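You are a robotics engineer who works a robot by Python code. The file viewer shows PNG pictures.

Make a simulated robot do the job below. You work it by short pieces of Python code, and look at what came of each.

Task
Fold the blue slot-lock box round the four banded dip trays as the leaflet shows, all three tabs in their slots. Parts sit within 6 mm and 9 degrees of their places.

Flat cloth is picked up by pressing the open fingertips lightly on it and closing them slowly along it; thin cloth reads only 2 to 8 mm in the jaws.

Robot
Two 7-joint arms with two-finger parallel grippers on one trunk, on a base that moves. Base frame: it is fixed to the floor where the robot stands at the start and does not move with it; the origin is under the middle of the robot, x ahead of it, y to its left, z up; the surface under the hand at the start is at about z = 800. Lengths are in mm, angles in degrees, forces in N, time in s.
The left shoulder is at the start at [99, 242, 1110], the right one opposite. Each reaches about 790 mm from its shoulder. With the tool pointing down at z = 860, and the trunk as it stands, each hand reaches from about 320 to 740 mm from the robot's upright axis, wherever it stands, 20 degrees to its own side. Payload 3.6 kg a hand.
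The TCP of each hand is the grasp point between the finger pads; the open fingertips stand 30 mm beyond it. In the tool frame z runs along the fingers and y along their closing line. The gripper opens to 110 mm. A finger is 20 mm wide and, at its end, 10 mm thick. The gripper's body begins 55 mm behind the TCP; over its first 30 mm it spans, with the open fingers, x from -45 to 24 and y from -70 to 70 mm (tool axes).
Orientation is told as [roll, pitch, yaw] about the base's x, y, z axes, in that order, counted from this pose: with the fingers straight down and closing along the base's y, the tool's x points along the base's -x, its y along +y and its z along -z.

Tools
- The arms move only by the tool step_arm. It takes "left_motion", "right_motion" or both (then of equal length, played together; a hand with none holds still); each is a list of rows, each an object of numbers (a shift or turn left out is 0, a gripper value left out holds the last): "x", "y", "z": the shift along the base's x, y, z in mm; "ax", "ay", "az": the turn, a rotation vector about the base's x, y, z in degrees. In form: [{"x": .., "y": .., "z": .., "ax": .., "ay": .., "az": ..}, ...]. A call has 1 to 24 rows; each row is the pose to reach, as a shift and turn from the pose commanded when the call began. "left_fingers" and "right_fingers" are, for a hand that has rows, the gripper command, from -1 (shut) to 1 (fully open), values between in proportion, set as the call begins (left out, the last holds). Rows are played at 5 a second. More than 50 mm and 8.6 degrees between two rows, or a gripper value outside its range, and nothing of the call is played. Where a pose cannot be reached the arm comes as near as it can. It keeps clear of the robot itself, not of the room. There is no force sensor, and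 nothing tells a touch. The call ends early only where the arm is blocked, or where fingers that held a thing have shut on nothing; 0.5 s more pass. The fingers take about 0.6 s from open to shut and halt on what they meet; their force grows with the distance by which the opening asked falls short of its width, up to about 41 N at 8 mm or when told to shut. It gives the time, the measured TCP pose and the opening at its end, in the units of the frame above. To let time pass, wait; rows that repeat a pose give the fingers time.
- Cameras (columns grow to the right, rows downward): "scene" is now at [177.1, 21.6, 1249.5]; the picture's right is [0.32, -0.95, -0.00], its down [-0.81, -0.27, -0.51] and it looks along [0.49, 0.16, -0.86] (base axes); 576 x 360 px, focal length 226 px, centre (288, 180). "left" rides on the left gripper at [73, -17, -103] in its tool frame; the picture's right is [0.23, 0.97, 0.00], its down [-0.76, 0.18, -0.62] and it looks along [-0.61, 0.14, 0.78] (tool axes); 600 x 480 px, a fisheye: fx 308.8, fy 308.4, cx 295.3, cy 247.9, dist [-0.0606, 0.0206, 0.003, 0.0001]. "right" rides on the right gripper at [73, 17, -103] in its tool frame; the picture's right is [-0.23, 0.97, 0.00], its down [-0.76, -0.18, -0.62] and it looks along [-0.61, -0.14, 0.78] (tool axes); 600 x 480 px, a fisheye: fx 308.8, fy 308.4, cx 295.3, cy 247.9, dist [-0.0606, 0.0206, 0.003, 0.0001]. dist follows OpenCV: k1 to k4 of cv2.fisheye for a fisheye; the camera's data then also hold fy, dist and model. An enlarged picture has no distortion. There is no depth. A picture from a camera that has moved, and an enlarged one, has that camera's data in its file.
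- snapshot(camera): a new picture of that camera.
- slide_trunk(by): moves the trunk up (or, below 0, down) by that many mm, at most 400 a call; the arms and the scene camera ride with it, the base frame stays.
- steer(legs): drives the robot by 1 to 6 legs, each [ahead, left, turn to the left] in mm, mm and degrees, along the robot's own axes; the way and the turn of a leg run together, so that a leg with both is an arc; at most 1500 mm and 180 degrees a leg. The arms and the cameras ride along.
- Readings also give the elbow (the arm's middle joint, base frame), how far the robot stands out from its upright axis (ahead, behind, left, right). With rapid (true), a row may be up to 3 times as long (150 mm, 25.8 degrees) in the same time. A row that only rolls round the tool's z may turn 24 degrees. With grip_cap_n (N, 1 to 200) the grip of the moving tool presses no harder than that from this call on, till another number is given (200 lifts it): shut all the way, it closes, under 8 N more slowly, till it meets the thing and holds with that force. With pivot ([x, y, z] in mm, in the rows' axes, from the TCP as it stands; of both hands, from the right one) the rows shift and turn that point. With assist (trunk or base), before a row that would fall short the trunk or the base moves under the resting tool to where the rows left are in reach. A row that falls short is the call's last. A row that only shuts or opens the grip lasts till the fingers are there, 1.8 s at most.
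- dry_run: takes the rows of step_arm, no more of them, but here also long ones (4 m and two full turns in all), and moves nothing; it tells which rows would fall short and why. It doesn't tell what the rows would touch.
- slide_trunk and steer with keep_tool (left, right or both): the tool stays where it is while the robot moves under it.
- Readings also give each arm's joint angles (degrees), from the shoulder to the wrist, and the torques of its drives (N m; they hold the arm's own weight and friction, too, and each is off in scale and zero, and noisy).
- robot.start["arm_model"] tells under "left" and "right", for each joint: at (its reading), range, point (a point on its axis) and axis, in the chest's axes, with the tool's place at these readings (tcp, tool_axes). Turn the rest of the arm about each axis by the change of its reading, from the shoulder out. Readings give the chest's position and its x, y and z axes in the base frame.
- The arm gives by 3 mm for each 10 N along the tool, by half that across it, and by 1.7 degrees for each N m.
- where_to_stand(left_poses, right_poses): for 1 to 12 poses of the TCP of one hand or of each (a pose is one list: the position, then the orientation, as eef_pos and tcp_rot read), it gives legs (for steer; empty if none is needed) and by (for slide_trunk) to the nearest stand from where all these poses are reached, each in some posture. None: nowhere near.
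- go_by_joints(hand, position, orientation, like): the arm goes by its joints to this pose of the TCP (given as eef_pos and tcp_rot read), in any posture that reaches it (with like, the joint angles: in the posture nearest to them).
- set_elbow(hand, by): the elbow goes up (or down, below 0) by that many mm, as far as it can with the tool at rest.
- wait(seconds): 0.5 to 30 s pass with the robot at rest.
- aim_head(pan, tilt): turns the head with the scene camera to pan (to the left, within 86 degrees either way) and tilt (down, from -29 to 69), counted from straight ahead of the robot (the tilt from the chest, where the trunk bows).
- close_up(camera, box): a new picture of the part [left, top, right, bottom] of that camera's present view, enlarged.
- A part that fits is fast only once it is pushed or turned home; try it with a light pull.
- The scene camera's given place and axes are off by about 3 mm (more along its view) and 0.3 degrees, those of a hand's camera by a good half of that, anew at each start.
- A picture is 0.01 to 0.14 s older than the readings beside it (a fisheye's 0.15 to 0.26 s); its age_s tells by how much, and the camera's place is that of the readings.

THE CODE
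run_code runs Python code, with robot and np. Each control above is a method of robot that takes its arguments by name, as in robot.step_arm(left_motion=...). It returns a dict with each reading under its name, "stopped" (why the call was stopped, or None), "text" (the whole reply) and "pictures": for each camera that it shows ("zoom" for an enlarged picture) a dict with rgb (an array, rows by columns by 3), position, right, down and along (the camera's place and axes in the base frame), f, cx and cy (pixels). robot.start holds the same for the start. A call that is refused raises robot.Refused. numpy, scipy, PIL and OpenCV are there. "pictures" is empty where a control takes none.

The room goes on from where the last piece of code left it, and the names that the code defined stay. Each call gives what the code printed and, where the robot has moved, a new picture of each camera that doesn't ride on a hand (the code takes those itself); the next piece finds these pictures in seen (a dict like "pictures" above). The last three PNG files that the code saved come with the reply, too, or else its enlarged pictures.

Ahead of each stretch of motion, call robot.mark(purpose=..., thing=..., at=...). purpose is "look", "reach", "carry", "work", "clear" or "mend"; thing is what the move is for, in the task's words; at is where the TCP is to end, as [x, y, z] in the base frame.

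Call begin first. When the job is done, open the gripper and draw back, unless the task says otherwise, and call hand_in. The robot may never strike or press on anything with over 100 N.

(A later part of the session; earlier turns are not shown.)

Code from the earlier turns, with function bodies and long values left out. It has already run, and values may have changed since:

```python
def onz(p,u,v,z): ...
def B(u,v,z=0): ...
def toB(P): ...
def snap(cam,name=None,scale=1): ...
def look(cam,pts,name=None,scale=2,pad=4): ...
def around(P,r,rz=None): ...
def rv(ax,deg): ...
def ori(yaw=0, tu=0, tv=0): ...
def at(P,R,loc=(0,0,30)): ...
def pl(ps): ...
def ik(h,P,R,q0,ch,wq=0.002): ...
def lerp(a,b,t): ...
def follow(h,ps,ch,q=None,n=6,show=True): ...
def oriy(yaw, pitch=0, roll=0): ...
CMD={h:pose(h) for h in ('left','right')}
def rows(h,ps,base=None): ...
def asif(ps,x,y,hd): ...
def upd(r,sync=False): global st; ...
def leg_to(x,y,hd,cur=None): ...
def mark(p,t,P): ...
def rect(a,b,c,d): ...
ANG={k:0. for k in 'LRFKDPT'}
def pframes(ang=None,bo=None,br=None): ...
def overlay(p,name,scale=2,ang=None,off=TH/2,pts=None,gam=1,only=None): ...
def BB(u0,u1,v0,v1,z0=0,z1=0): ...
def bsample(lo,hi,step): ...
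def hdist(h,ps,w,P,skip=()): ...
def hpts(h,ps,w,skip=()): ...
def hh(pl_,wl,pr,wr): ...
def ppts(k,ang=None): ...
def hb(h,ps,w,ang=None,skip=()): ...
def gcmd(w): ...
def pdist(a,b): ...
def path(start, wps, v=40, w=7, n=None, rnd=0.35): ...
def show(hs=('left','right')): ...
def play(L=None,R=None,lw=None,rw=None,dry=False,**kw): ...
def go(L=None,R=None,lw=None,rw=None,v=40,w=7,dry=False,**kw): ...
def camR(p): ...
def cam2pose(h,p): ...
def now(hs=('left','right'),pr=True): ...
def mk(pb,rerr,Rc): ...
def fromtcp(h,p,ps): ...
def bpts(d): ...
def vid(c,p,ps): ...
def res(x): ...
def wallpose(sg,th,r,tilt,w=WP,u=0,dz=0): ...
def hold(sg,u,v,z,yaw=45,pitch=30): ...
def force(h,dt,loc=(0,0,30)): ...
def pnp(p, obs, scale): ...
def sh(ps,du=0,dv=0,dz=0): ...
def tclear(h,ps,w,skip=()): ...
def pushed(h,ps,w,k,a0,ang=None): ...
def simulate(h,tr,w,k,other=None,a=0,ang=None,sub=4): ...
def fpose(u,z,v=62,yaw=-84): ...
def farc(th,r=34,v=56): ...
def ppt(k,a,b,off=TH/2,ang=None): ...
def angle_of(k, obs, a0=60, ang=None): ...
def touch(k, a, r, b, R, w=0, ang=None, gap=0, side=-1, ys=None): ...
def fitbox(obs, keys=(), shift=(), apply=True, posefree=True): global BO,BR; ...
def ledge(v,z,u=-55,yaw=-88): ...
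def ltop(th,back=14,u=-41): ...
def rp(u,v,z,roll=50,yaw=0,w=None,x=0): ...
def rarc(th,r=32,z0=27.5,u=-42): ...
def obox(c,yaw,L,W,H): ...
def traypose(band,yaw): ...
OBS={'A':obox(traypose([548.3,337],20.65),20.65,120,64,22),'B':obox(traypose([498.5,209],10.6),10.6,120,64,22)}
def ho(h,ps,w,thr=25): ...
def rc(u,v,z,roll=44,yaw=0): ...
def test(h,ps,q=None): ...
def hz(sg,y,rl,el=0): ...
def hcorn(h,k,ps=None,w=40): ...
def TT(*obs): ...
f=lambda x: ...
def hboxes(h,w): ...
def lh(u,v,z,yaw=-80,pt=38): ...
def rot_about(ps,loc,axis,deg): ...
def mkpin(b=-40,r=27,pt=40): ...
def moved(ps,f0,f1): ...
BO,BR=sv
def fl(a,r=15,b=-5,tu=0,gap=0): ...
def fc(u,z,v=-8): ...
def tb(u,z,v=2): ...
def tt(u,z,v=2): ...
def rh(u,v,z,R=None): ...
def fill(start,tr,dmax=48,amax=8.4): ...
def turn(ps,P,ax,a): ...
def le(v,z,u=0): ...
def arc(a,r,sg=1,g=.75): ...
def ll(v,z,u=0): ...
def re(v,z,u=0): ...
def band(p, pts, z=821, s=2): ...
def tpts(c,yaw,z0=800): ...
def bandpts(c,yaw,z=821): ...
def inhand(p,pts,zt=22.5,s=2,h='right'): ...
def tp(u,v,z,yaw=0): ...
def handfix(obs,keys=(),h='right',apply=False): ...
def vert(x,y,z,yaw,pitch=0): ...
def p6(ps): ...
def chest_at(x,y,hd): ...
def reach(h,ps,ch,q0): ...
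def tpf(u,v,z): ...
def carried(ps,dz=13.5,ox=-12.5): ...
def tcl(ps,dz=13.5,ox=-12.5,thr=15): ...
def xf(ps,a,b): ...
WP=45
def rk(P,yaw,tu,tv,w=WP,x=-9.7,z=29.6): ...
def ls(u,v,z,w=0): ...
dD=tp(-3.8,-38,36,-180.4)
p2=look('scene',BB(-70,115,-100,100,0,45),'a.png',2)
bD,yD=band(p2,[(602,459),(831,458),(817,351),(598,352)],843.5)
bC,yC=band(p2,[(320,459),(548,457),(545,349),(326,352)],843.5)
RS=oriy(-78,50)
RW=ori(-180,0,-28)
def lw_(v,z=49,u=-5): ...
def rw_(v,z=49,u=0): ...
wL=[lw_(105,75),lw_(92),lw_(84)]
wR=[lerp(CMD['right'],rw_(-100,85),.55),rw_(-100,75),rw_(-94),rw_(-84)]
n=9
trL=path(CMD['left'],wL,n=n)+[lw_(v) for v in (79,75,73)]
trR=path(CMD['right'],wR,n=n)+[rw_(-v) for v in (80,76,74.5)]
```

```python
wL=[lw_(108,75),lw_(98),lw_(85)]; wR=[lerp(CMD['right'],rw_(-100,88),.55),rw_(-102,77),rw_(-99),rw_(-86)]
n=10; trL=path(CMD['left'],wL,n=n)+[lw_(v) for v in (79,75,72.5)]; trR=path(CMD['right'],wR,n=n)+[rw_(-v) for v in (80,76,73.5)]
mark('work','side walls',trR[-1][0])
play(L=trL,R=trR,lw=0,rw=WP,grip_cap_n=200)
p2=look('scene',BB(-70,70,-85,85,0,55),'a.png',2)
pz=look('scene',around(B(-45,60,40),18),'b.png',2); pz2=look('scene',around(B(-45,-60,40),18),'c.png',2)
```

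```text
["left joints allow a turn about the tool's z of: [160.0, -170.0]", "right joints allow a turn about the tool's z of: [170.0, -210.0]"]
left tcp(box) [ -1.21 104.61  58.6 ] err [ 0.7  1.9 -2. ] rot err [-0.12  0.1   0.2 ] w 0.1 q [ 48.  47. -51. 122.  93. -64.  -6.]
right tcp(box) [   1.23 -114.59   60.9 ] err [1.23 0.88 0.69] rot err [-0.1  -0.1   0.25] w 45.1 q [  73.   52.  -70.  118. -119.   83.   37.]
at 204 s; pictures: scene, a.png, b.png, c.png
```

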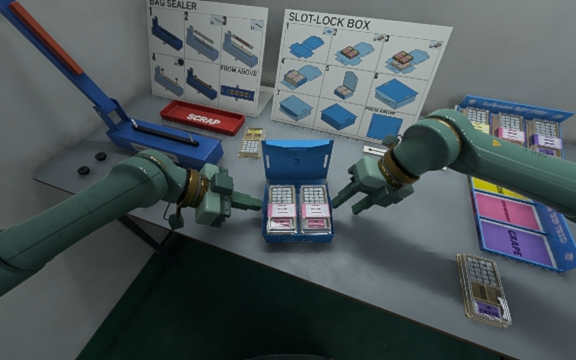

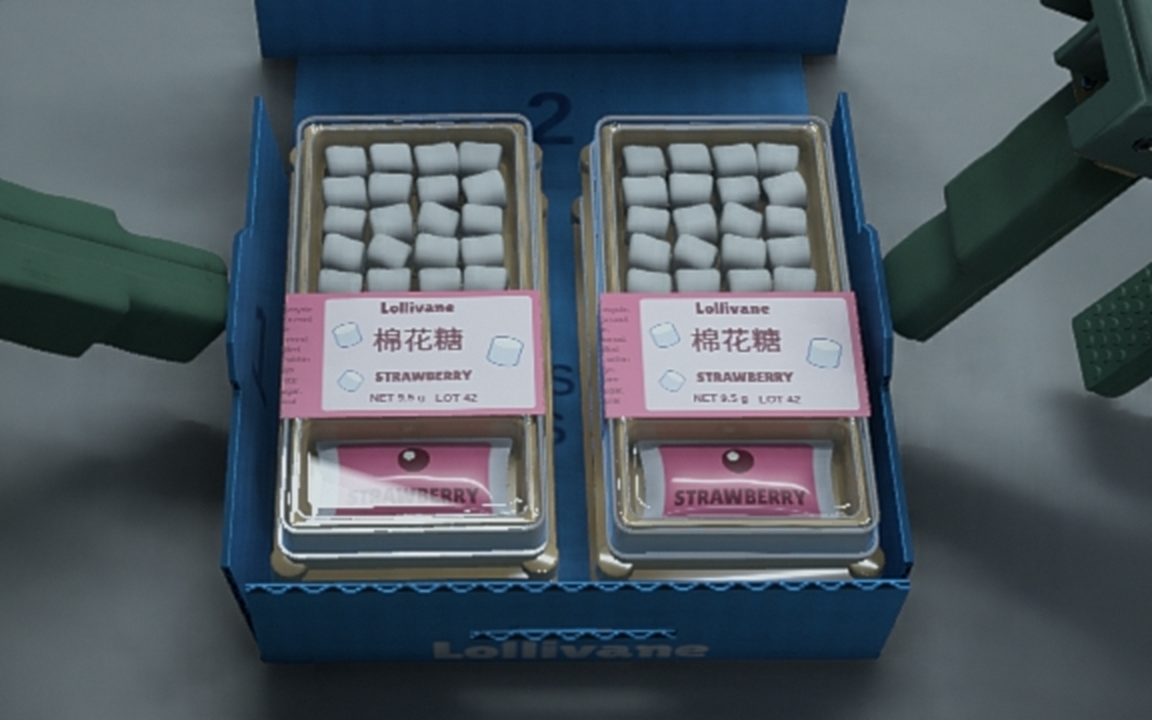

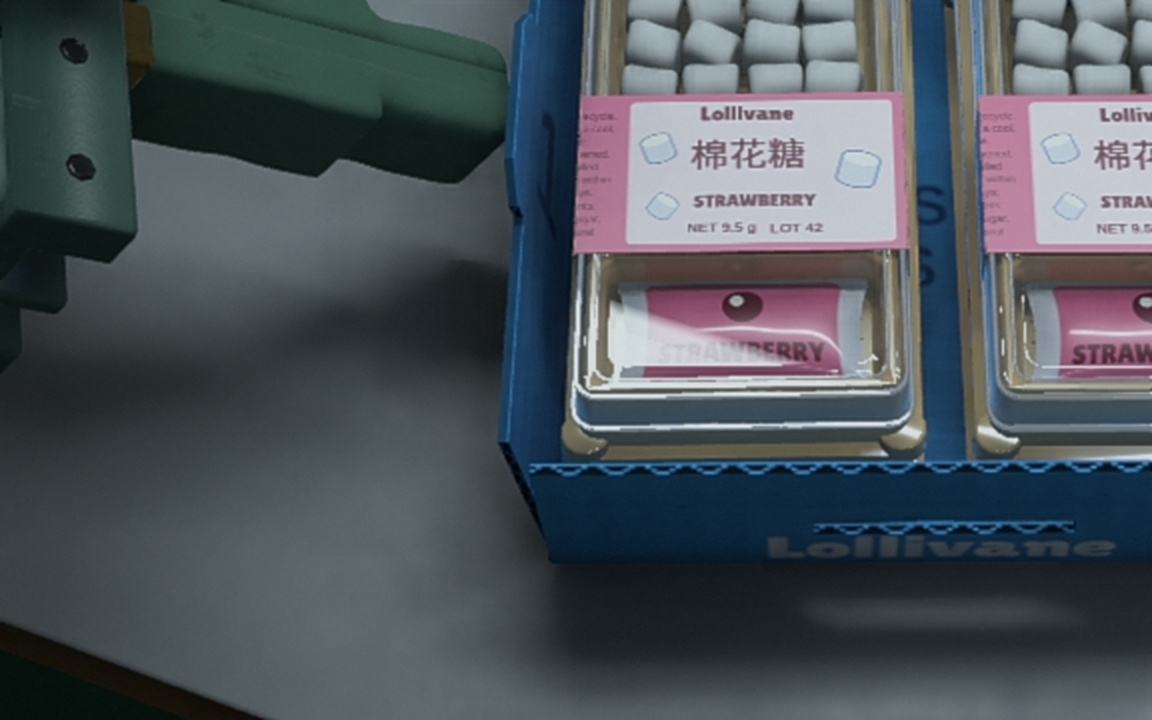

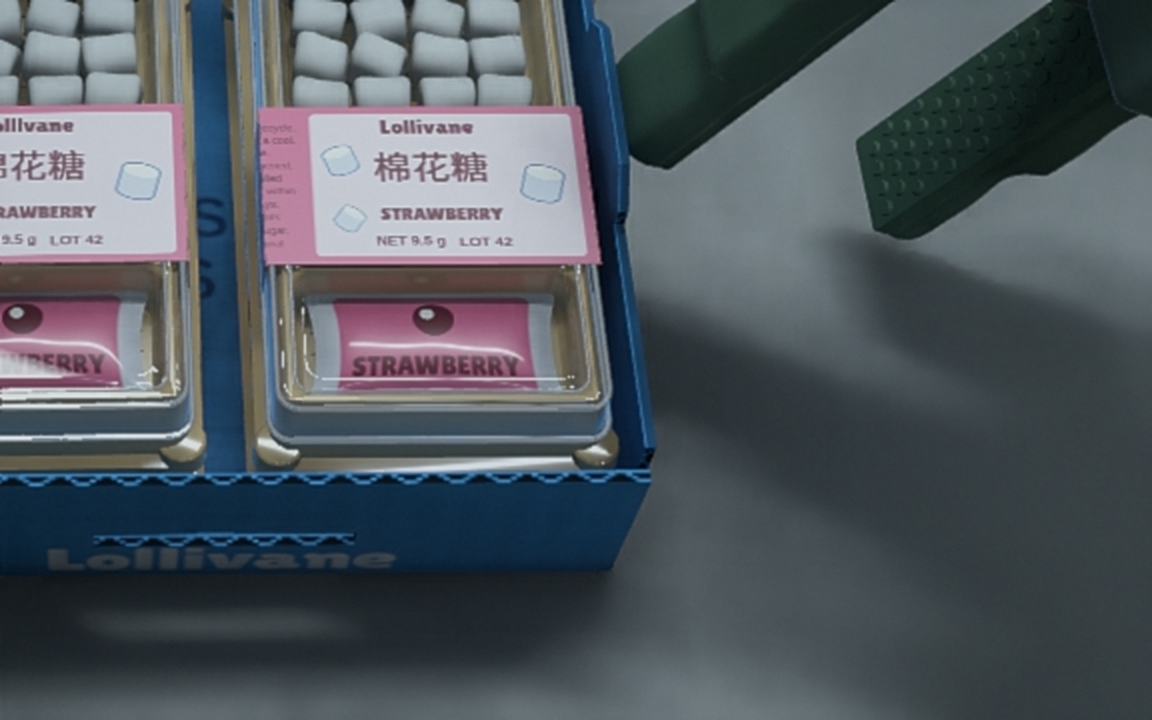

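```python
ANG.update(L=84,R=89)
fitbox([(p2,2,'F',(44.6,-69.15,0),(246,587)),(p2,2,'F',(44.6,69.15,0),(910,584)),(p2,2,'F',(0,-69.15,-.75),(262,661)),(p2,2,'F',(0,69.15,-.75),(879,657)),(p2,2,'D',(0,79.1,.75),(262,56)),(p2,2,'D',(0,-79.1,.75),(837,53)),(p2,2,'R',(44.2,-61.8,0),(910,564)),(p2,2,'R',(44.2,61.8,0),(843,93)),(p2,2,'L',(44.2,61.8,0),(225,567)),(p2,2,'L',(44.2,-61.8,0),(258,97))],keys=('R','L','F'));
```

```text
shift [ 0.15 -0.    0.  ] yaw 24.4 {'R': 89.3, 'L': 84.0, 'F': 85.4} cam [] res mm [0.26 0.14 0.29 0.27 0.87 0.66 0.67 0.14 0.32 0.09]
at 204 s; pictures: none, as the robot has not moved
```

```python
e=sh(CMD['left'],dv=-4.6)
mark('work','side walls',e[0])
play(L=[lerp(CMD['left'],e,.6),e])
p2=look('scene',BB(-70,70,-85,85,0,55),'a.png',2)
pz=look('scene',BB(-68,-40,-75,75,30,46),'b.png',2)
```

```text
["left joints allow a turn about the tool's z of: [160.0, -170.0]"]
left tcp(box) [-1.18 97.77 58.9 ] err [ 0.79 -0.34 -1.7 ] rot err [-0.01  0.06  0.17] w 0.1 q [ 48.  46. -51. 122.  92. -65.  -4.]
at 205 s; pictures: scene, a.png, b.png
```

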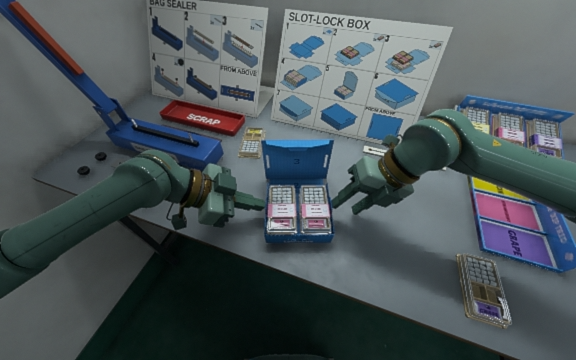

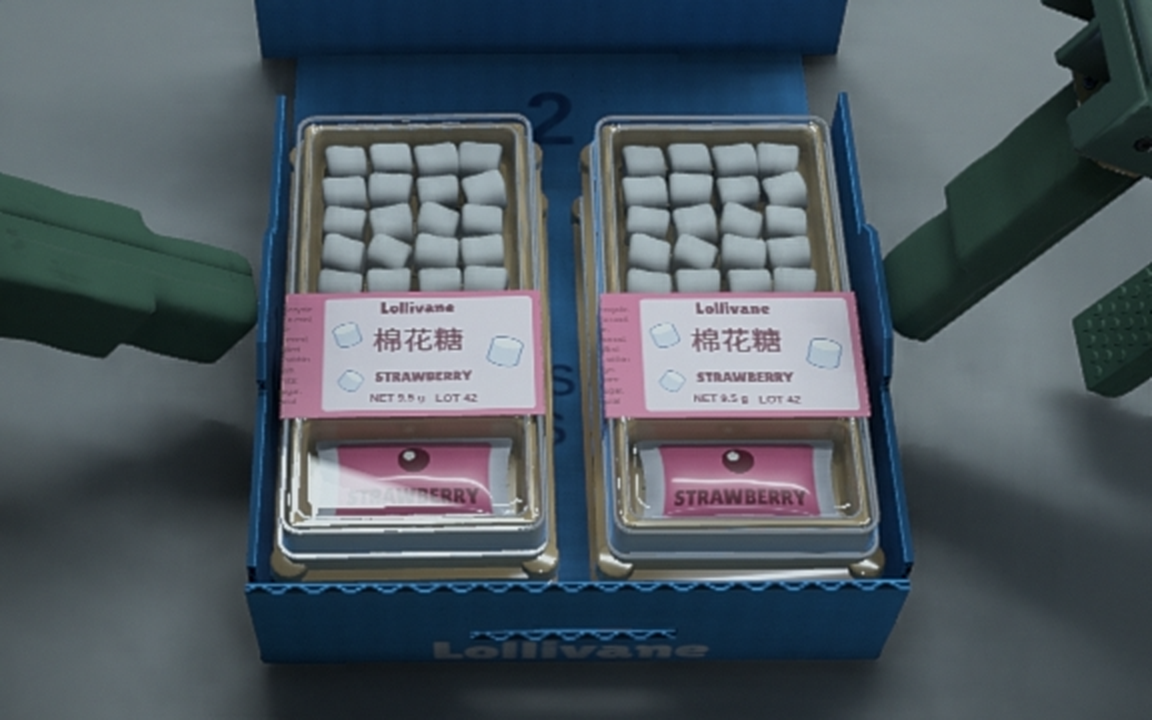

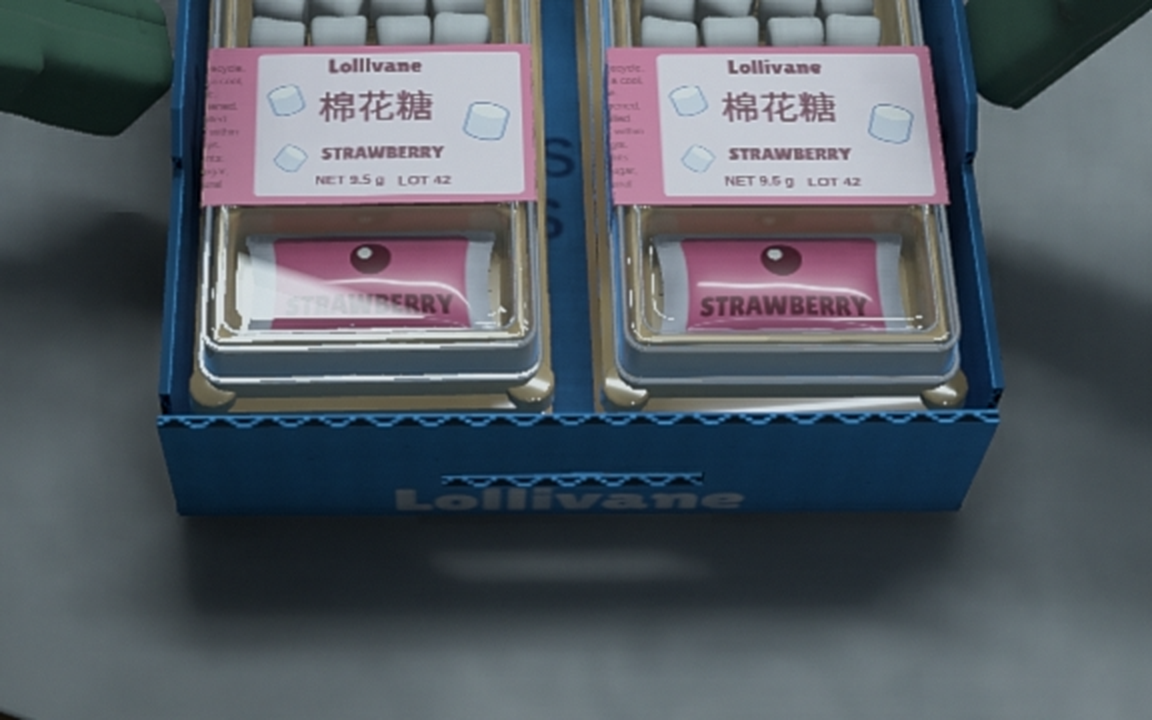

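```python
ANG['L']=90.8
def rD(k,r=21,d=90,gap=0,tu=27,yaw=-168,v=28): return touch('D',d,r,v,ori(yaw,tu,-35),ang={'K':k},gap=gap,ys=(WP/2,WP/2+9.3))
def knee(k,v): return ppt('K',45.9,v,0,{'K':k})+BR@[1,0,0]
def rK(k,tu,yaw,v=27,dl=9): return at(knee(k,v),ori(yaw,tu,-35),(-10,WP/2,30-dl))
def fd(ps,A):
    o=[]
    for keep in (('f+','F+'),('f-','F-'),None):
        sk=[k for k in hboxes('right',WP) if (k not in keep if keep else k in('f+','F+','f-','F-'))]
        o.append(round(min(hdist('right',ps,WP,ppts(k,A),sk)[0] for k in 'KDPL')-.75,1))
    return o
for k,tu in ((0,27),(8,24),(16,20),(25,16)):
    q=rD(k,tu=tu); print('lid',k,fd(q,{'K':k,'D':90}),tclear('right',q,WP),ho('right',q,WP,40).keys(),toB(q[0]+q[1]@[-10,WP/2,30]).round(1))
for k,tu,yw in ((22,12,-166),(30,9,-164),(40,5,-160),(55,0,-152),(70,0,-143),(78,0,-138)):
    q=rK(k,tu,yw); print('knee',k,fd(q,{'K':k,'D':90}),tclear('right',q,WP),toB(q[0]+q[1]@[-10,WP/2,30]).round(1))
for tu,d in ((0,78),(-10,85),(-18,90)):
    q=rK(90,tu,-135); print('press',tu,fd(q,{'K':90,'D':d}),toB(q[0]+q[1]@[-10,-WP/2,30]).round(1),hh(ls(-65,54,18.5),0,q,WP))
stp=ls(-65,54,18.5)
for k,d in ((70,90),(80,88),(90,80),(90,90),(88,92)): print(k,d,hb('left',stp,0,{'K':k,'D':d}))
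ps_=snap('scene'); overlay(ps_,'a.png',2.5,only=[],pts=np.vstack([P[P[:,2]<801][::12] for k,P in OBS.items() if k in('leaflet','lemon')]+[OBS['leaflet'][OBS['leaflet'][:,2]>1135][::6]]));
```

```text
lid 0 [-0.2, 3.3, 0.9] 15.2 dict_keys([]) [110.3  30.   27.9]
lid 8 [-0.5, 6.2, 8.3] 23.2 dict_keys([]) [106.4  30.   35. ]
lid 16 [-0.2, 8.3, 14.2] 30.8 dict_keys([]) [101.4  30.   41.3]
lid 25 [-0.1, 11.1, 21.4] 38.4 dict_keys(['C']) [94.7 30.  47.5]
knee 22 [0.2, 1.4, 6.2] 3.5 [105.4  32.2  10.7]
knee 30 [0.2, 1.8, 11.9] 10.5 [103.   32.2  16.4]
knee 40 [0.2, 1.1, 18.4] 17.2 [98.9 32.2 22.9]
knee 55 [0.2, 0.6, 28.2] 25.9 [90.7 32.2 31. ]
knee 70 [0.2, 2.9, 40.8] 31.9 [80.1 32.2 36.5]
knee 78 [0.2, 4.8, 44.1] 34.0 [73.9 32.2 38.3]
press 0 [0.2, 3.7, 45.1] [32.6 58.2 57.5] ((81.0, 'body'), 'f-')
press -10 [0.2, 1.9, 42.9] [31.2 58.2 51.8] ((80.1, 'body'), 'F-')
press -18 [0.2, 0.2, 40.5] [30.8 58.2 47.2] ((76.9, 'body'), 'F-')
70 90 {'base': (4.2, 'f+'), 'L': (3.1, 'F+'), 'F': (-0.3, 'f+')}
80 88 {'base': (4.2, 'f+'), 'L': (3.1, 'F+'), 'F': (-0.3, 'f+')}
90 80 {'base': (4.2, 'f+'), 'L': (3.1, 'F+'), 'F': (-0.3, 'f+')}
90 90 {'base': (4.2, 'f+'), 'L': (3.1, 'F+'), 'F': (-0.3, 'f+'), 'D': (5.1, 'F+'), 'P': (2.4, 'f+')}
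88 92 {'base': (4.2, 'f+'), 'L': (3.1, 'F+'), 'F': (-0.3, 'f+'), 'D': (5.3, 'F+'), 'P': (2.6, 'f+')}
at 205 s; pictures: a.png
```

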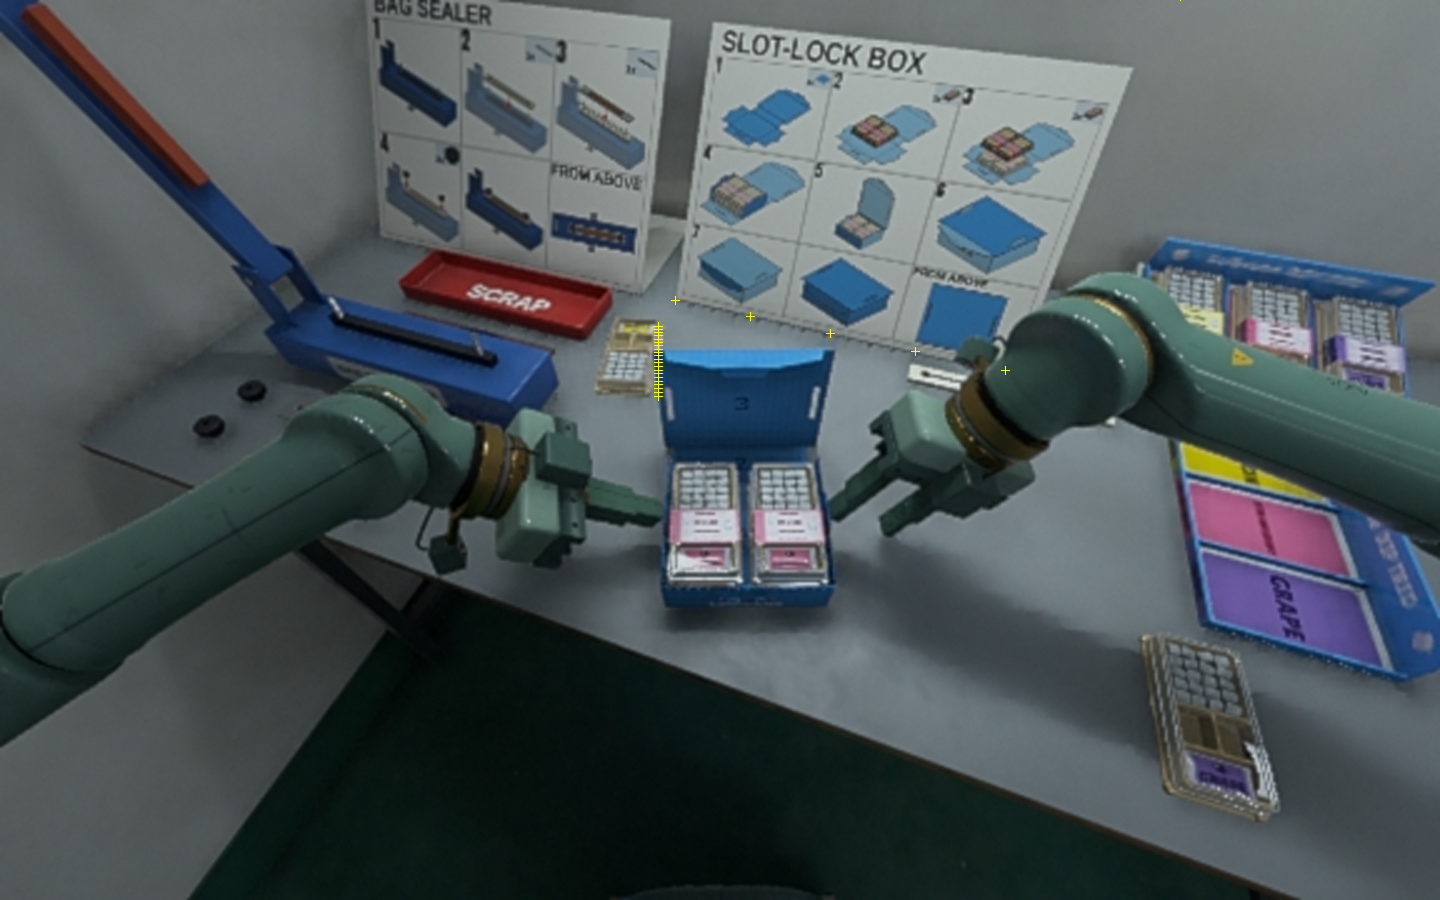

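```python
preR=rD(0,r=19,d=87,gap=3,tu=31,yaw=-170)
wR=[sh(CMD['right'],dv=-18,du=25,dz=3),at(B(130,-125,42),ori(-178,8,-31)),at(B(142,-70,42),ori(-174,20,-33)),sh(preR,du=8,dv=-15,dz=2),preR]
wL=[sh(CMD['left'],dv=12,du=-10),ls(-74,84,34),ls(-74,56,20),sh(stp,du=-3)]
n=len(path(CMD['right'],wR,v=28)); trR=path(CMD['right'],wR,n=n); trL=path(CMD['left'],wL,n=n-1)+[stp]
for a,b in zip(trL,trR): print(toB(a[0]+a[1][:,2]*30).round(),hb('left',a,0),ho('left',a,0,12),tclear('left',a,0),'|',toB(b[0]+b[1][:,2]*30).round(),hb('right',b,WP),{k:v for k,v in ho('right',b,WP,45).items() if len(k)>1},tclear('right',b,WP))
play(L=trL,R=trR,dry=True); test('right',[preR]); test('left',[wL[2]])
```

```text
[-1. 80. 41.] {'L': (3.3, 'f-')} {'C': (9.3, 'f-')} 33.7 | [  10. -109.   35.] {'R': (10.2, 'f-')} {} 19.7
[-9. 87. 41.] {'L': (10.2, 'f-')} {} 33.2 | [  32. -120.   37.] {} {} 21.6
[-20.  88.  39.] {'L': (11.4, 'f-')} {} 31.2 | [  56. -121.   38.] {} {} 22.2
[-31.  88.  37.] {'L': (10.9, 'f-')} {} 29.1 | [  80. -122.   39.] {} {} 22.7
[-41.  88.  35.] {'L': (10.8, 'f-')} {} 27.0 | [ 104. -124.   41.] {} {} 23.4
[-52.  88.  33.] {'L': (10.9, 'f-'), 'F': (11.9, 'f-')} {} 24.9 | [ 127. -119.   42.] {'D': (13.7, 'f-')} {'leaflet': (22.8, 'cam')} 23.6
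[-63.  88.  30.] {'L': (12.6, 'f-'), 'F': (11.1, 'f-')} {} 22.8 | [136. -98.  42.] {} {'leaflet': (11.0, 'cam')} 22.6
[-74.  88.  28.] {'L': (14.8, 'f+'), 'F': (13.4, 'f+')} {} 20.7 | [140. -74.  42.] {} {'leaflet': (5.0, 'cam')} 21.4
[-83.  84.  25.] {'L': (14.8, 'f+'), 'F': (12.0, 'f+')} {} 16.9 | [141. -49.  41.] {'D': (14.5, 'box')} {'leaflet': (6.4, 'cam')} 19.8
[-84.  74.  20.] {'L': (11.5, 'f+'), 'F': (7.7, 'f+')} {} 11.8 | [139. -24.  40.] {'D': (12.1, 'box'), 'P': (13.5, 'box')} {'leaflet': (10.9, 'cam')} 17.9
[-84.  64.  15.] {'base': (14.4, 'f+'), 'L': (13.0, 'f+'), 'F': (8.1, 'f+')} {} 6.9 | [137.   1.  38.] {'D': (12.6, 'box')} {'leaflet': (15.9, 'cam')} 16.1
[-82.  59.  12.] {'base': (10.4, 'f+'), 'L': (9.1, 'F+'), 'F': (5.2, 'F+')} {} 4.0 | [136.  27.  37.] {'D': (11.8, 'f+')} {'leaflet': (21.3, 'cam')} 14.3
[-78.  58.  11.] {'base': (6.9, 'f+'), 'L': (5.5, 'F+'), 'F': (2.0, 'F+')} {'C': (10.7, 'f+')} 3.2 | [131.  43.  36.] {'D': (7.2, 'f+')} {'leaflet': (29.0, 'cam')} 12.7
[-75.  58.  11.] {'base': (4.2, 'f+'), 'L': (3.1, 'F+'), 'F': (-0.3, 'f+')} {'B': (9.1, 'f+'), 'C': (7.8, 'f+')} 3.2 | [127.  50.  35.] {'D': (3.3, 'f+'), 'P': (12.3, 'box')} {'leaflet': (34.7, 'cam')} 11.8
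14 rows; every row is in reach
right [  88.   -3.  -76.   24. -101.  112.  -13.] 0.1 0.1 [ -47. -178.  238.]
left [ 36.  49. -53. 136.  74. -62.   5.] 0.0 0.0 [-245.  482.  112.]
at 205 s; pictures: scene
```

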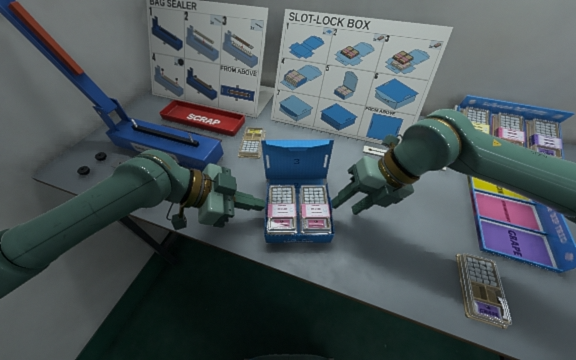

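```python
wR=[sh(CMD['right'],dv=-10,du=3,dz=22),at(B(60,-50,180),ori(-178,0,-28)),at(B(134,38,178),ori(-176,3,-28)),at(B(137,50,85),ori(-173,16,-31)),preR]
n=len(path(CMD['right'],wR,v=32)); trR=path(CMD['right'],wR,n=n); trL=path(CMD['left'],wL,n=n-1)+[stp]
cur=CMD['right']
for b in trR:
    for t in (.5,1):
        q=lerp(cur,b,t); print(toB(q[0]+q[1][:,2]*30).round(),hb('right',q,WP),{k:v for k,v in ho('right',q,WP,45).items() if len(k)>1})
    cur=b
play(L=trL,R=trR,dry=True)
```

```text
[   1. -105.   41.] {'R': (6.0, 'f-')} {}
[   2. -108.   48.] {'R': (11.8, 'f-')} {}
[   7. -105.   61.] {} {}
[  11. -102.   75.] {} {}
[ 17. -96.  87.] {} {}
[ 23. -90. 100.] {} {}
[ 29. -83. 113.] {} {}
[ 35. -77. 125.] {} {}
[ 41. -71. 138.] {} {}
[ 47. -64. 151.] {} {}
[ 54. -56. 161.] {} {}
[ 62. -47. 171.] {} {}
[ 71. -36. 175.] {} {}
[ 81. -25. 179.] {} {}
[ 91. -14. 179.] {} {}
[100.  -2. 179.] {} {}
[110.  10. 178.] {} {}
[120.  21. 177.] {} {}
[127.  30. 168.] {} {}
[133.  39. 159.] {'D': (14.7, 'f+'), 'P': (14.7, 'f+')} {}
[134.  42. 144.] {'D': (9.1, 'f+'), 'P': (9.1, 'f+')} {}
[136.  44. 130.] {'D': (10.6, 'f+'), 'P': (11.9, 'f+')} {}
[136.  46. 115.] {'D': (10.1, 'f-'), 'P': (10.3, 'f-')} {}
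[136.  48. 100.] {'D': (11.6, 'f-'), 'P': (13.8, 'f-')} {}
[135.  49.  86.] {'D': (11.7, 'f+')} {}
[134.  50.  73.] {'D': (11.0, 'f+'), 'P': (13.7, 'box')} {}
[133.  50.  63.] {'D': (4.5, 'box'), 'P': (4.6, 'box')} {}
[131.  50.  54.] {'D': (3.0, 'box'), 'P': (3.6, 'box')} {'leaflet': (43.4, 'cam')}
[130.  50.  47.] {'D': (4.3, 'box'), 'P': (6.0, 'box')} {'leaflet': (40.3, 'cam')}
[128.  50.  41.] {'D': (4.7, 'f+'), 'P': (8.7, 'box')} {'leaflet': (37.6, 'cam')}
[128.  50.  38.] {'D': (3.9, 'f+'), 'P': (10.3, 'box')} {'leaflet': (36.1, 'cam')}
[127.  50.  35.] {'D': (3.3, 'f+'), 'P': (12.3, 'box')} {'leaflet': (34.7, 'cam')}
16 rows; every row is in reach
at 205 s; pictures: scene
```

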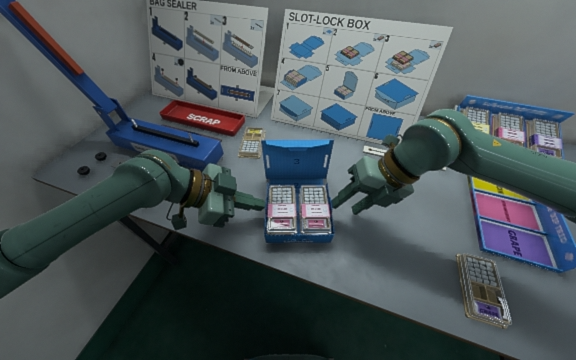

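```python
wR=[sh(CMD['right'],dv=-12,du=3,dz=20),at(B(60,-50,185),ori(-178,0,-28)),at(B(140,38,185),ori(-176,4,-28)),at(B(140,50,85),ori(-173,20,-31)),preR]
n=len(path(CMD['right'],wR,v=32)); trR=path(CMD['right'],wR,n=n); trL=path(CMD['left'],wL,n=n-1)+[stp]
print(min(hdist('right',q,WP,OBS['leaflet']) for q in trR),min(hdist('right',q,WP,ppts('D')) for q in trR[:-3]))
mark('reach','back wall and lid',preR[0])
play(L=trL,R=trR)
p2=look('scene',BB(-70,70,-85,85,0,55),'a.png',2); pL=snap('left'); overlay(pL,'b.png',2,off=0); pR=snap('right'); overlay(pR,'c.png',2,off=0,only=['D']);
```

```text
(34.7, 'cam') (14.2, 'f+')
["left joints allow a turn about the tool's z of: [280.0, -170.0]", "right joints allow a turn about the tool's z of: [180.0, -160.0]"]
left tcp(box) [-79.44  81.88  29.7 ] err [ 0.65  1.52 -0.4 ] rot err [-0.12  0.1   0.2 ] w 0.1 q [ 36.  48. -53. 134.  75. -62.   4.]
right tcp(box) [140.1   34.01  54.8 ] err [ 0.3   1.31 -0.88] rot err [-0.12 -0.07 -0.17] w 45.1 q [  88.   -2.  -77.   25. -100.  111.  -12.]
at 209 s; pictures: scene, a.png, b.png, c.png
```

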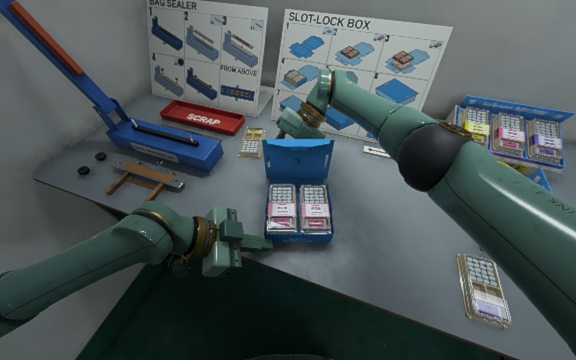

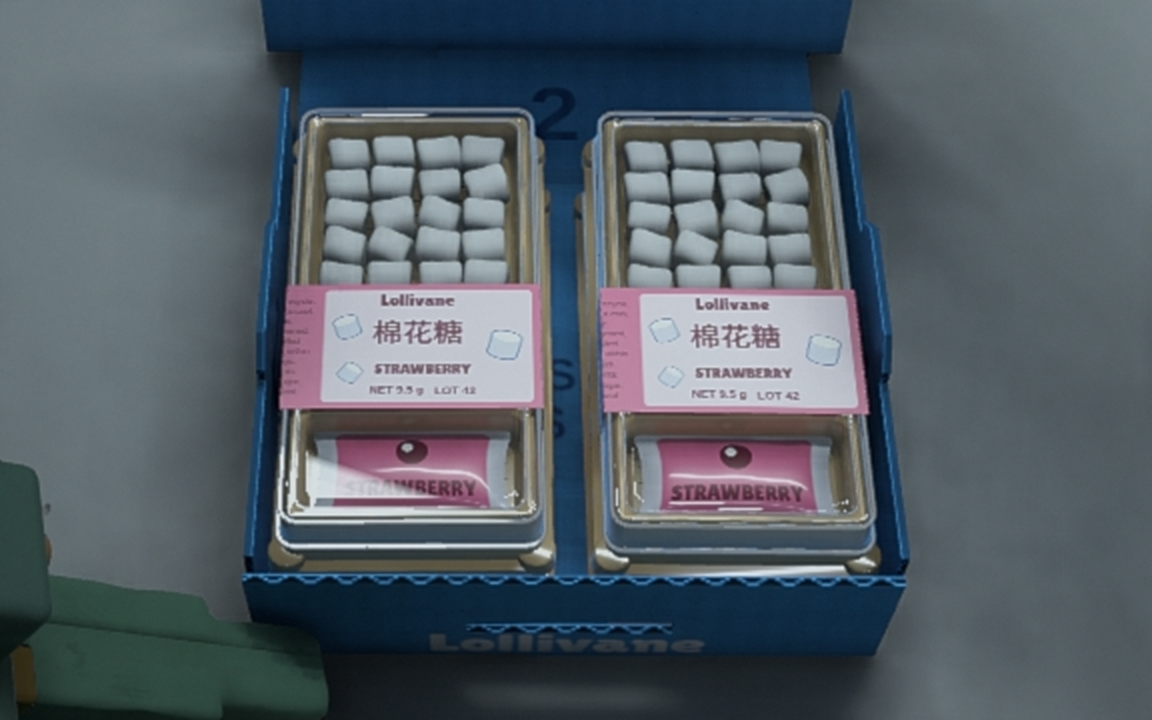

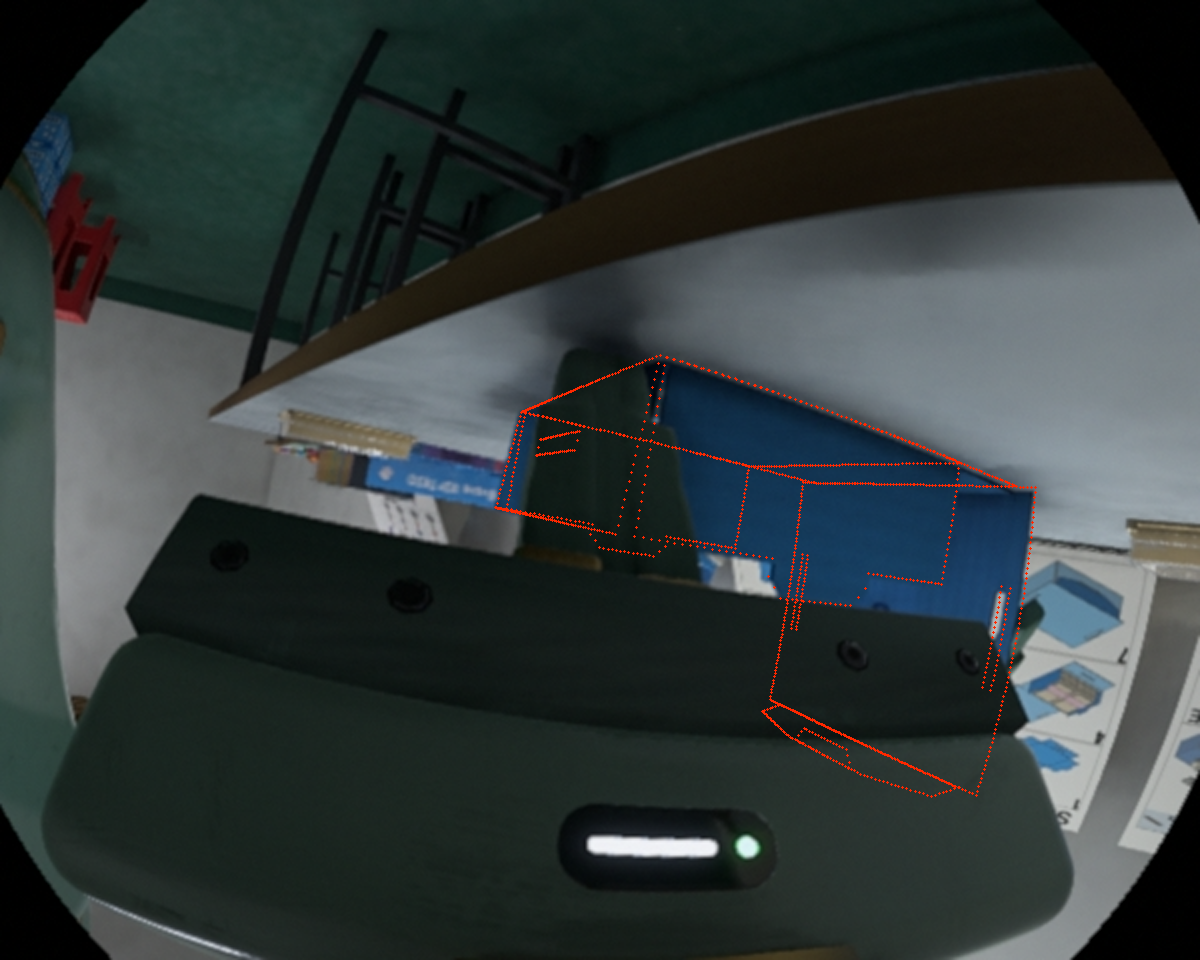

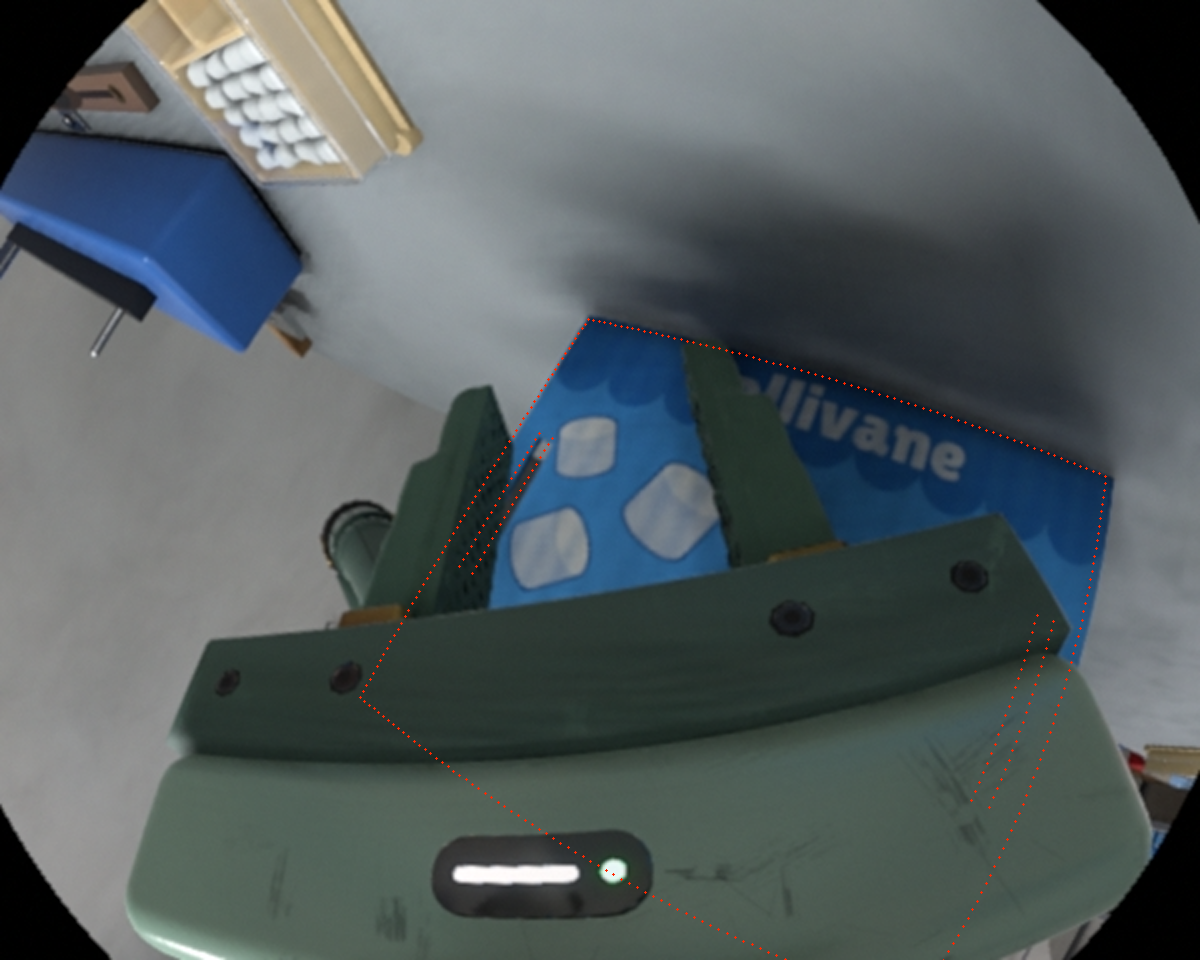

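```python
fitbox([(p2,2,'F',(44.6,-69.15,0),(242,578)),(p2,2,'F',(44.6,69.15,0),(906,581)),(p2,2,'F',(0,69.15,-.75),(875,655)),(p2,2,'D',(0,79.1,.75),(268,52)),(p2,2,'D',(0,-79.1,.75),(842,53)),(p2,2,'R',(44.2,-61.8,0),(905,560)),(p2,2,'R',(44.2,61.8,0),(846,91)),(p2,2,'L',(44.2,61.8,0),(249,557)),(p2,2,'L',(44.2,-61.8,0),(286,89))],keys=('R','L','F'))
yb=np.degrees(np.arctan2(BR[1,0],BR[0,0]))
ph1=[rD(k,r=19,d=d,gap=g,tu=tu,yaw=-170) for k,d,g,tu in ((0,89,0,31),(4,91,-.7,29),(9,93,-1,27),(14,95,-1,24),(19,97,-1,21),(24,99,-1,18),(28,100,-1,16))]
mark('work','back wall',ph1[-1][0])
play(R=ph1)
A0={'K':28,'D':100}
p2=look('scene',BB(-80,115,-100,100,0,135)); overlay(p2,'a.png',2,A0,off=0); pL=snap('left'); overlay(pL,'b.png',2,A0,off=0); pR=snap('right'); overlay(pR,'c.png',2,A0,off=0,only=['D','K']);
```

```text
shift [ 1.32 -0.08  0.  ] yaw 23.71 {'R': 89.6, 'L': 91.6, 'F': 85.5} cam [] res mm [0.06 0.12 0.11 0.22 0.39 0.23 0.03 0.29 0.12]
["right joints allow a turn about the tool's z of: [160.0, -190.0]"]
right tcp(box) [105.72  32.84  79.7 ] err [ 1.09  0.15 -1.87] rot err [ 0.12 -0.    0.06] w 45.1 q [  83.   16.  -71.   71. -106.   91.   16.]
at 211 s; pictures: scene, a.png, b.png, c.png
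```

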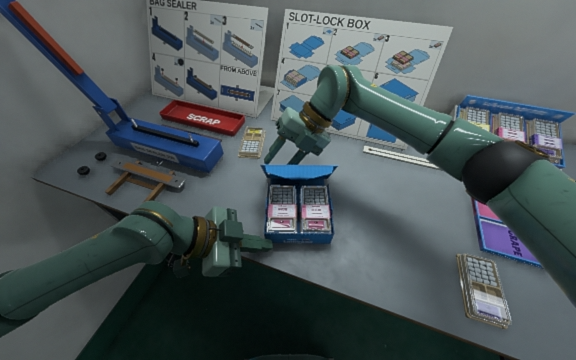

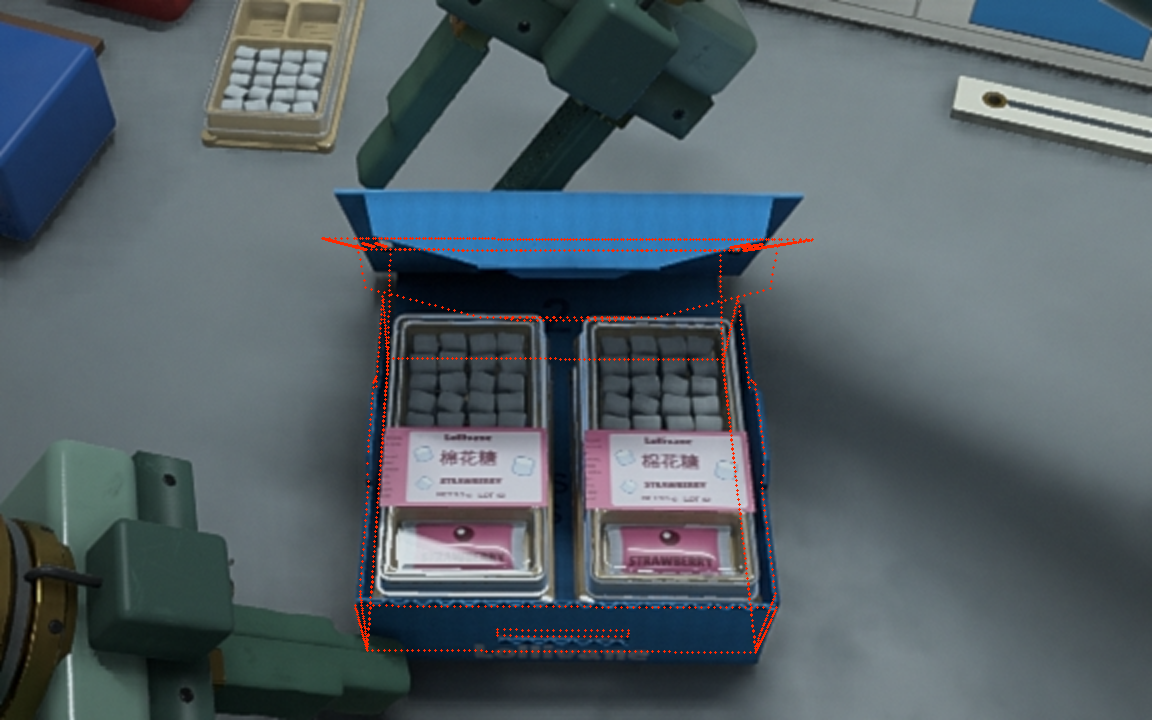

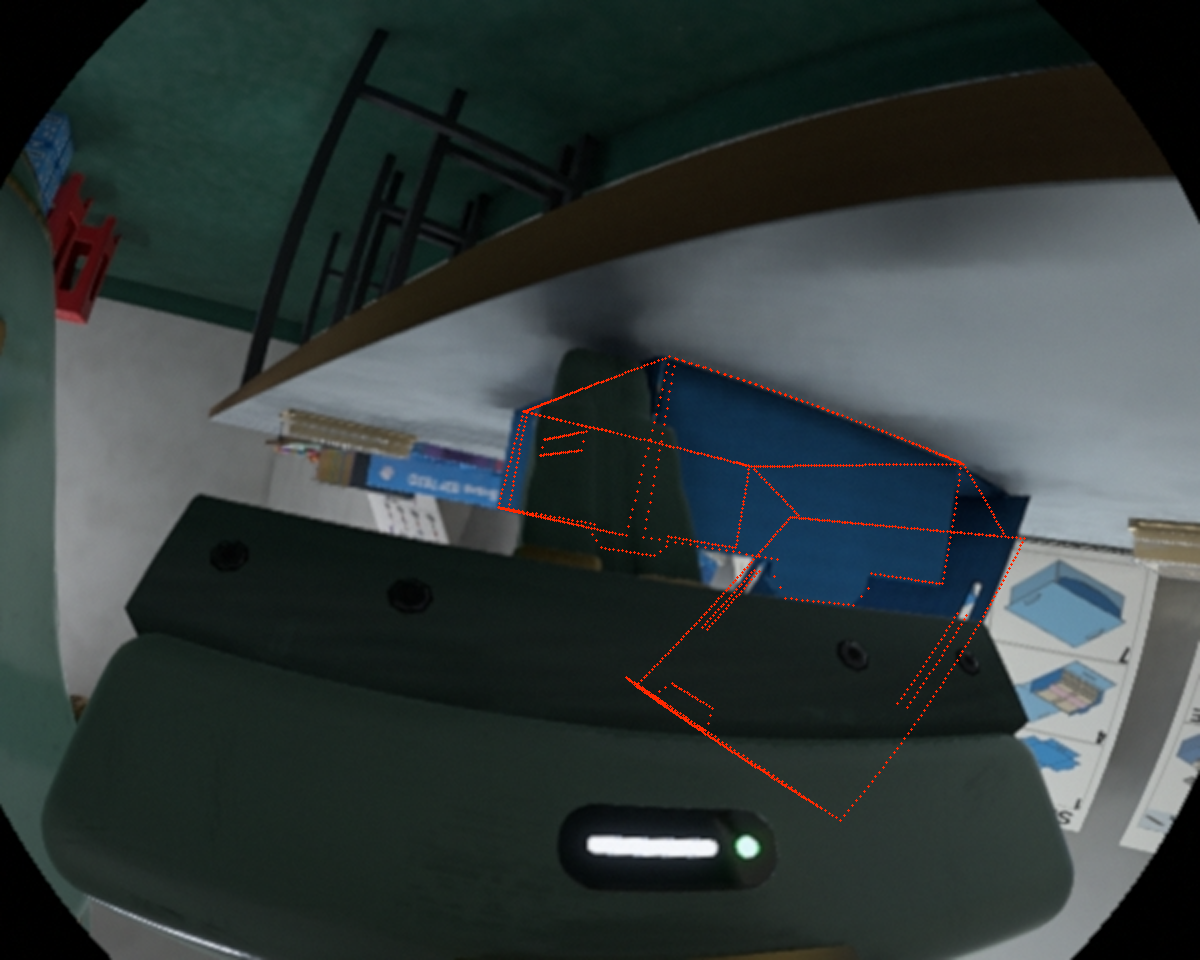

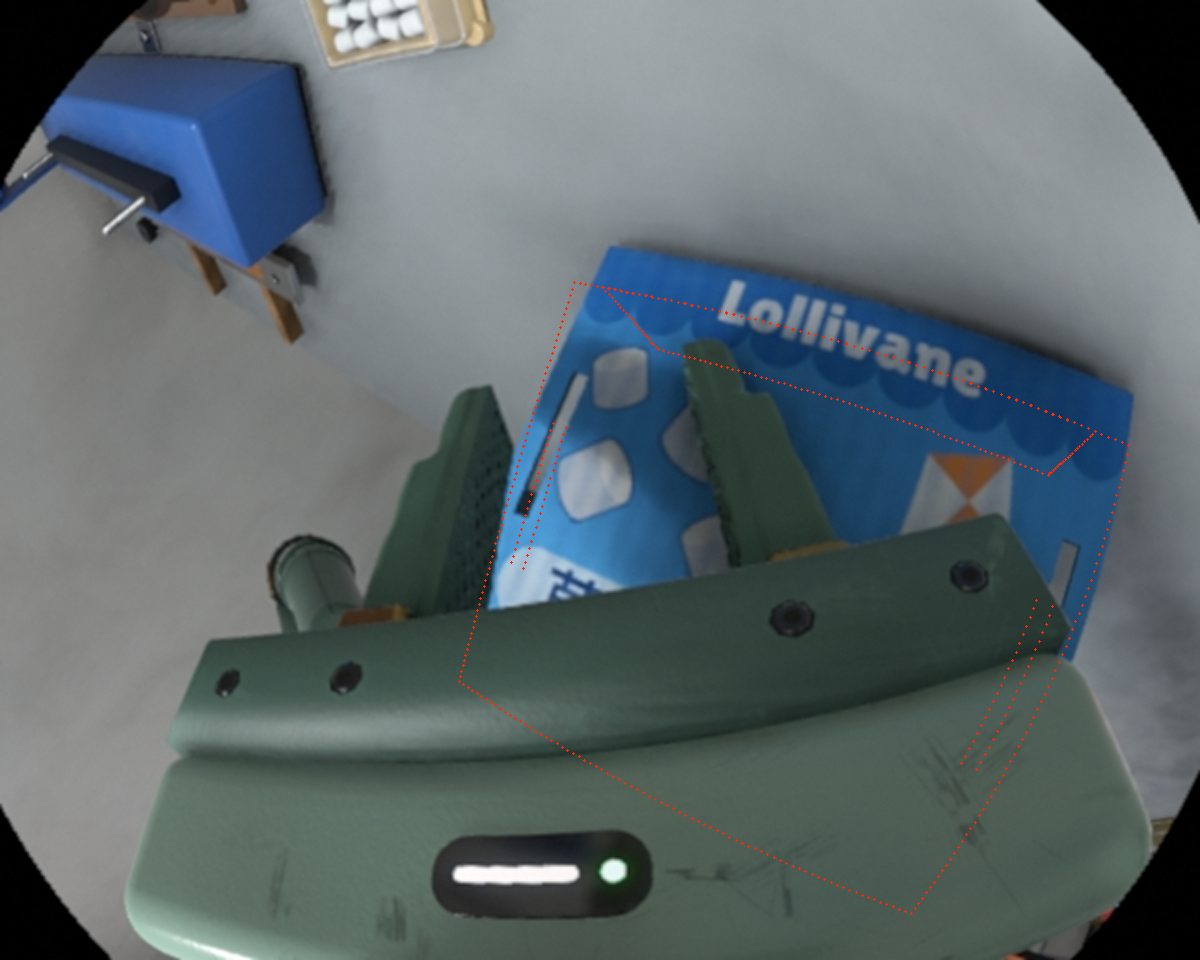

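```python
ANG.update(K=5,D=108)
p3=look('scene',BB(-70,70,-85,85,0,55),'a.png',2)
fitbox([(p2,2,'F',(44.6,-69.15,0),(355,601)),(p2,2,'F',(44.6,69.15,0),(777,606)),(p2,2,'F',(0,69.15,-.75),(758,662)),(p2,2,'D',(131.1,79.1,0),(335,190)),(p2,2,'D',(131.1,-79.1,0),(803,195)),(p2,2,'D',(0,79.1,0),(374,270)),(p2,2,'D',(0,-79.1,0),(740,275)),
 (pR,2,'D',(0,79.1,-.75),(611,246)),(pR,2,'D',(0,-79.1,-.75),(1133,395)),(pR,2,'D',(41.8,69.15,-.75),(580,374)),(pR,2,'D',(85,69.15,-.75),(521,516)),(pL,2,'D',(0,79.1,-.75),(1030,496)),(pL,2,'base',(63.4,69.9,-.75),(966,464))],keys=('K','D','F'),shift=('left','right'));
```

```text
shift [-2.16 -0.56  0.  ] yaw 23.22 {'K': 3.4, 'D': 113.3, 'F': 89.7} cam [[-1.56 -0.07 -0.41]
 [ 1.43  0.46 -1.22]] res mm [0.24 0.23 0.34 0.31 0.22 0.35 0.46 0.79 0.6  0.63 0.66 1.21 1.33]
at 211 s; pictures: a.png
```

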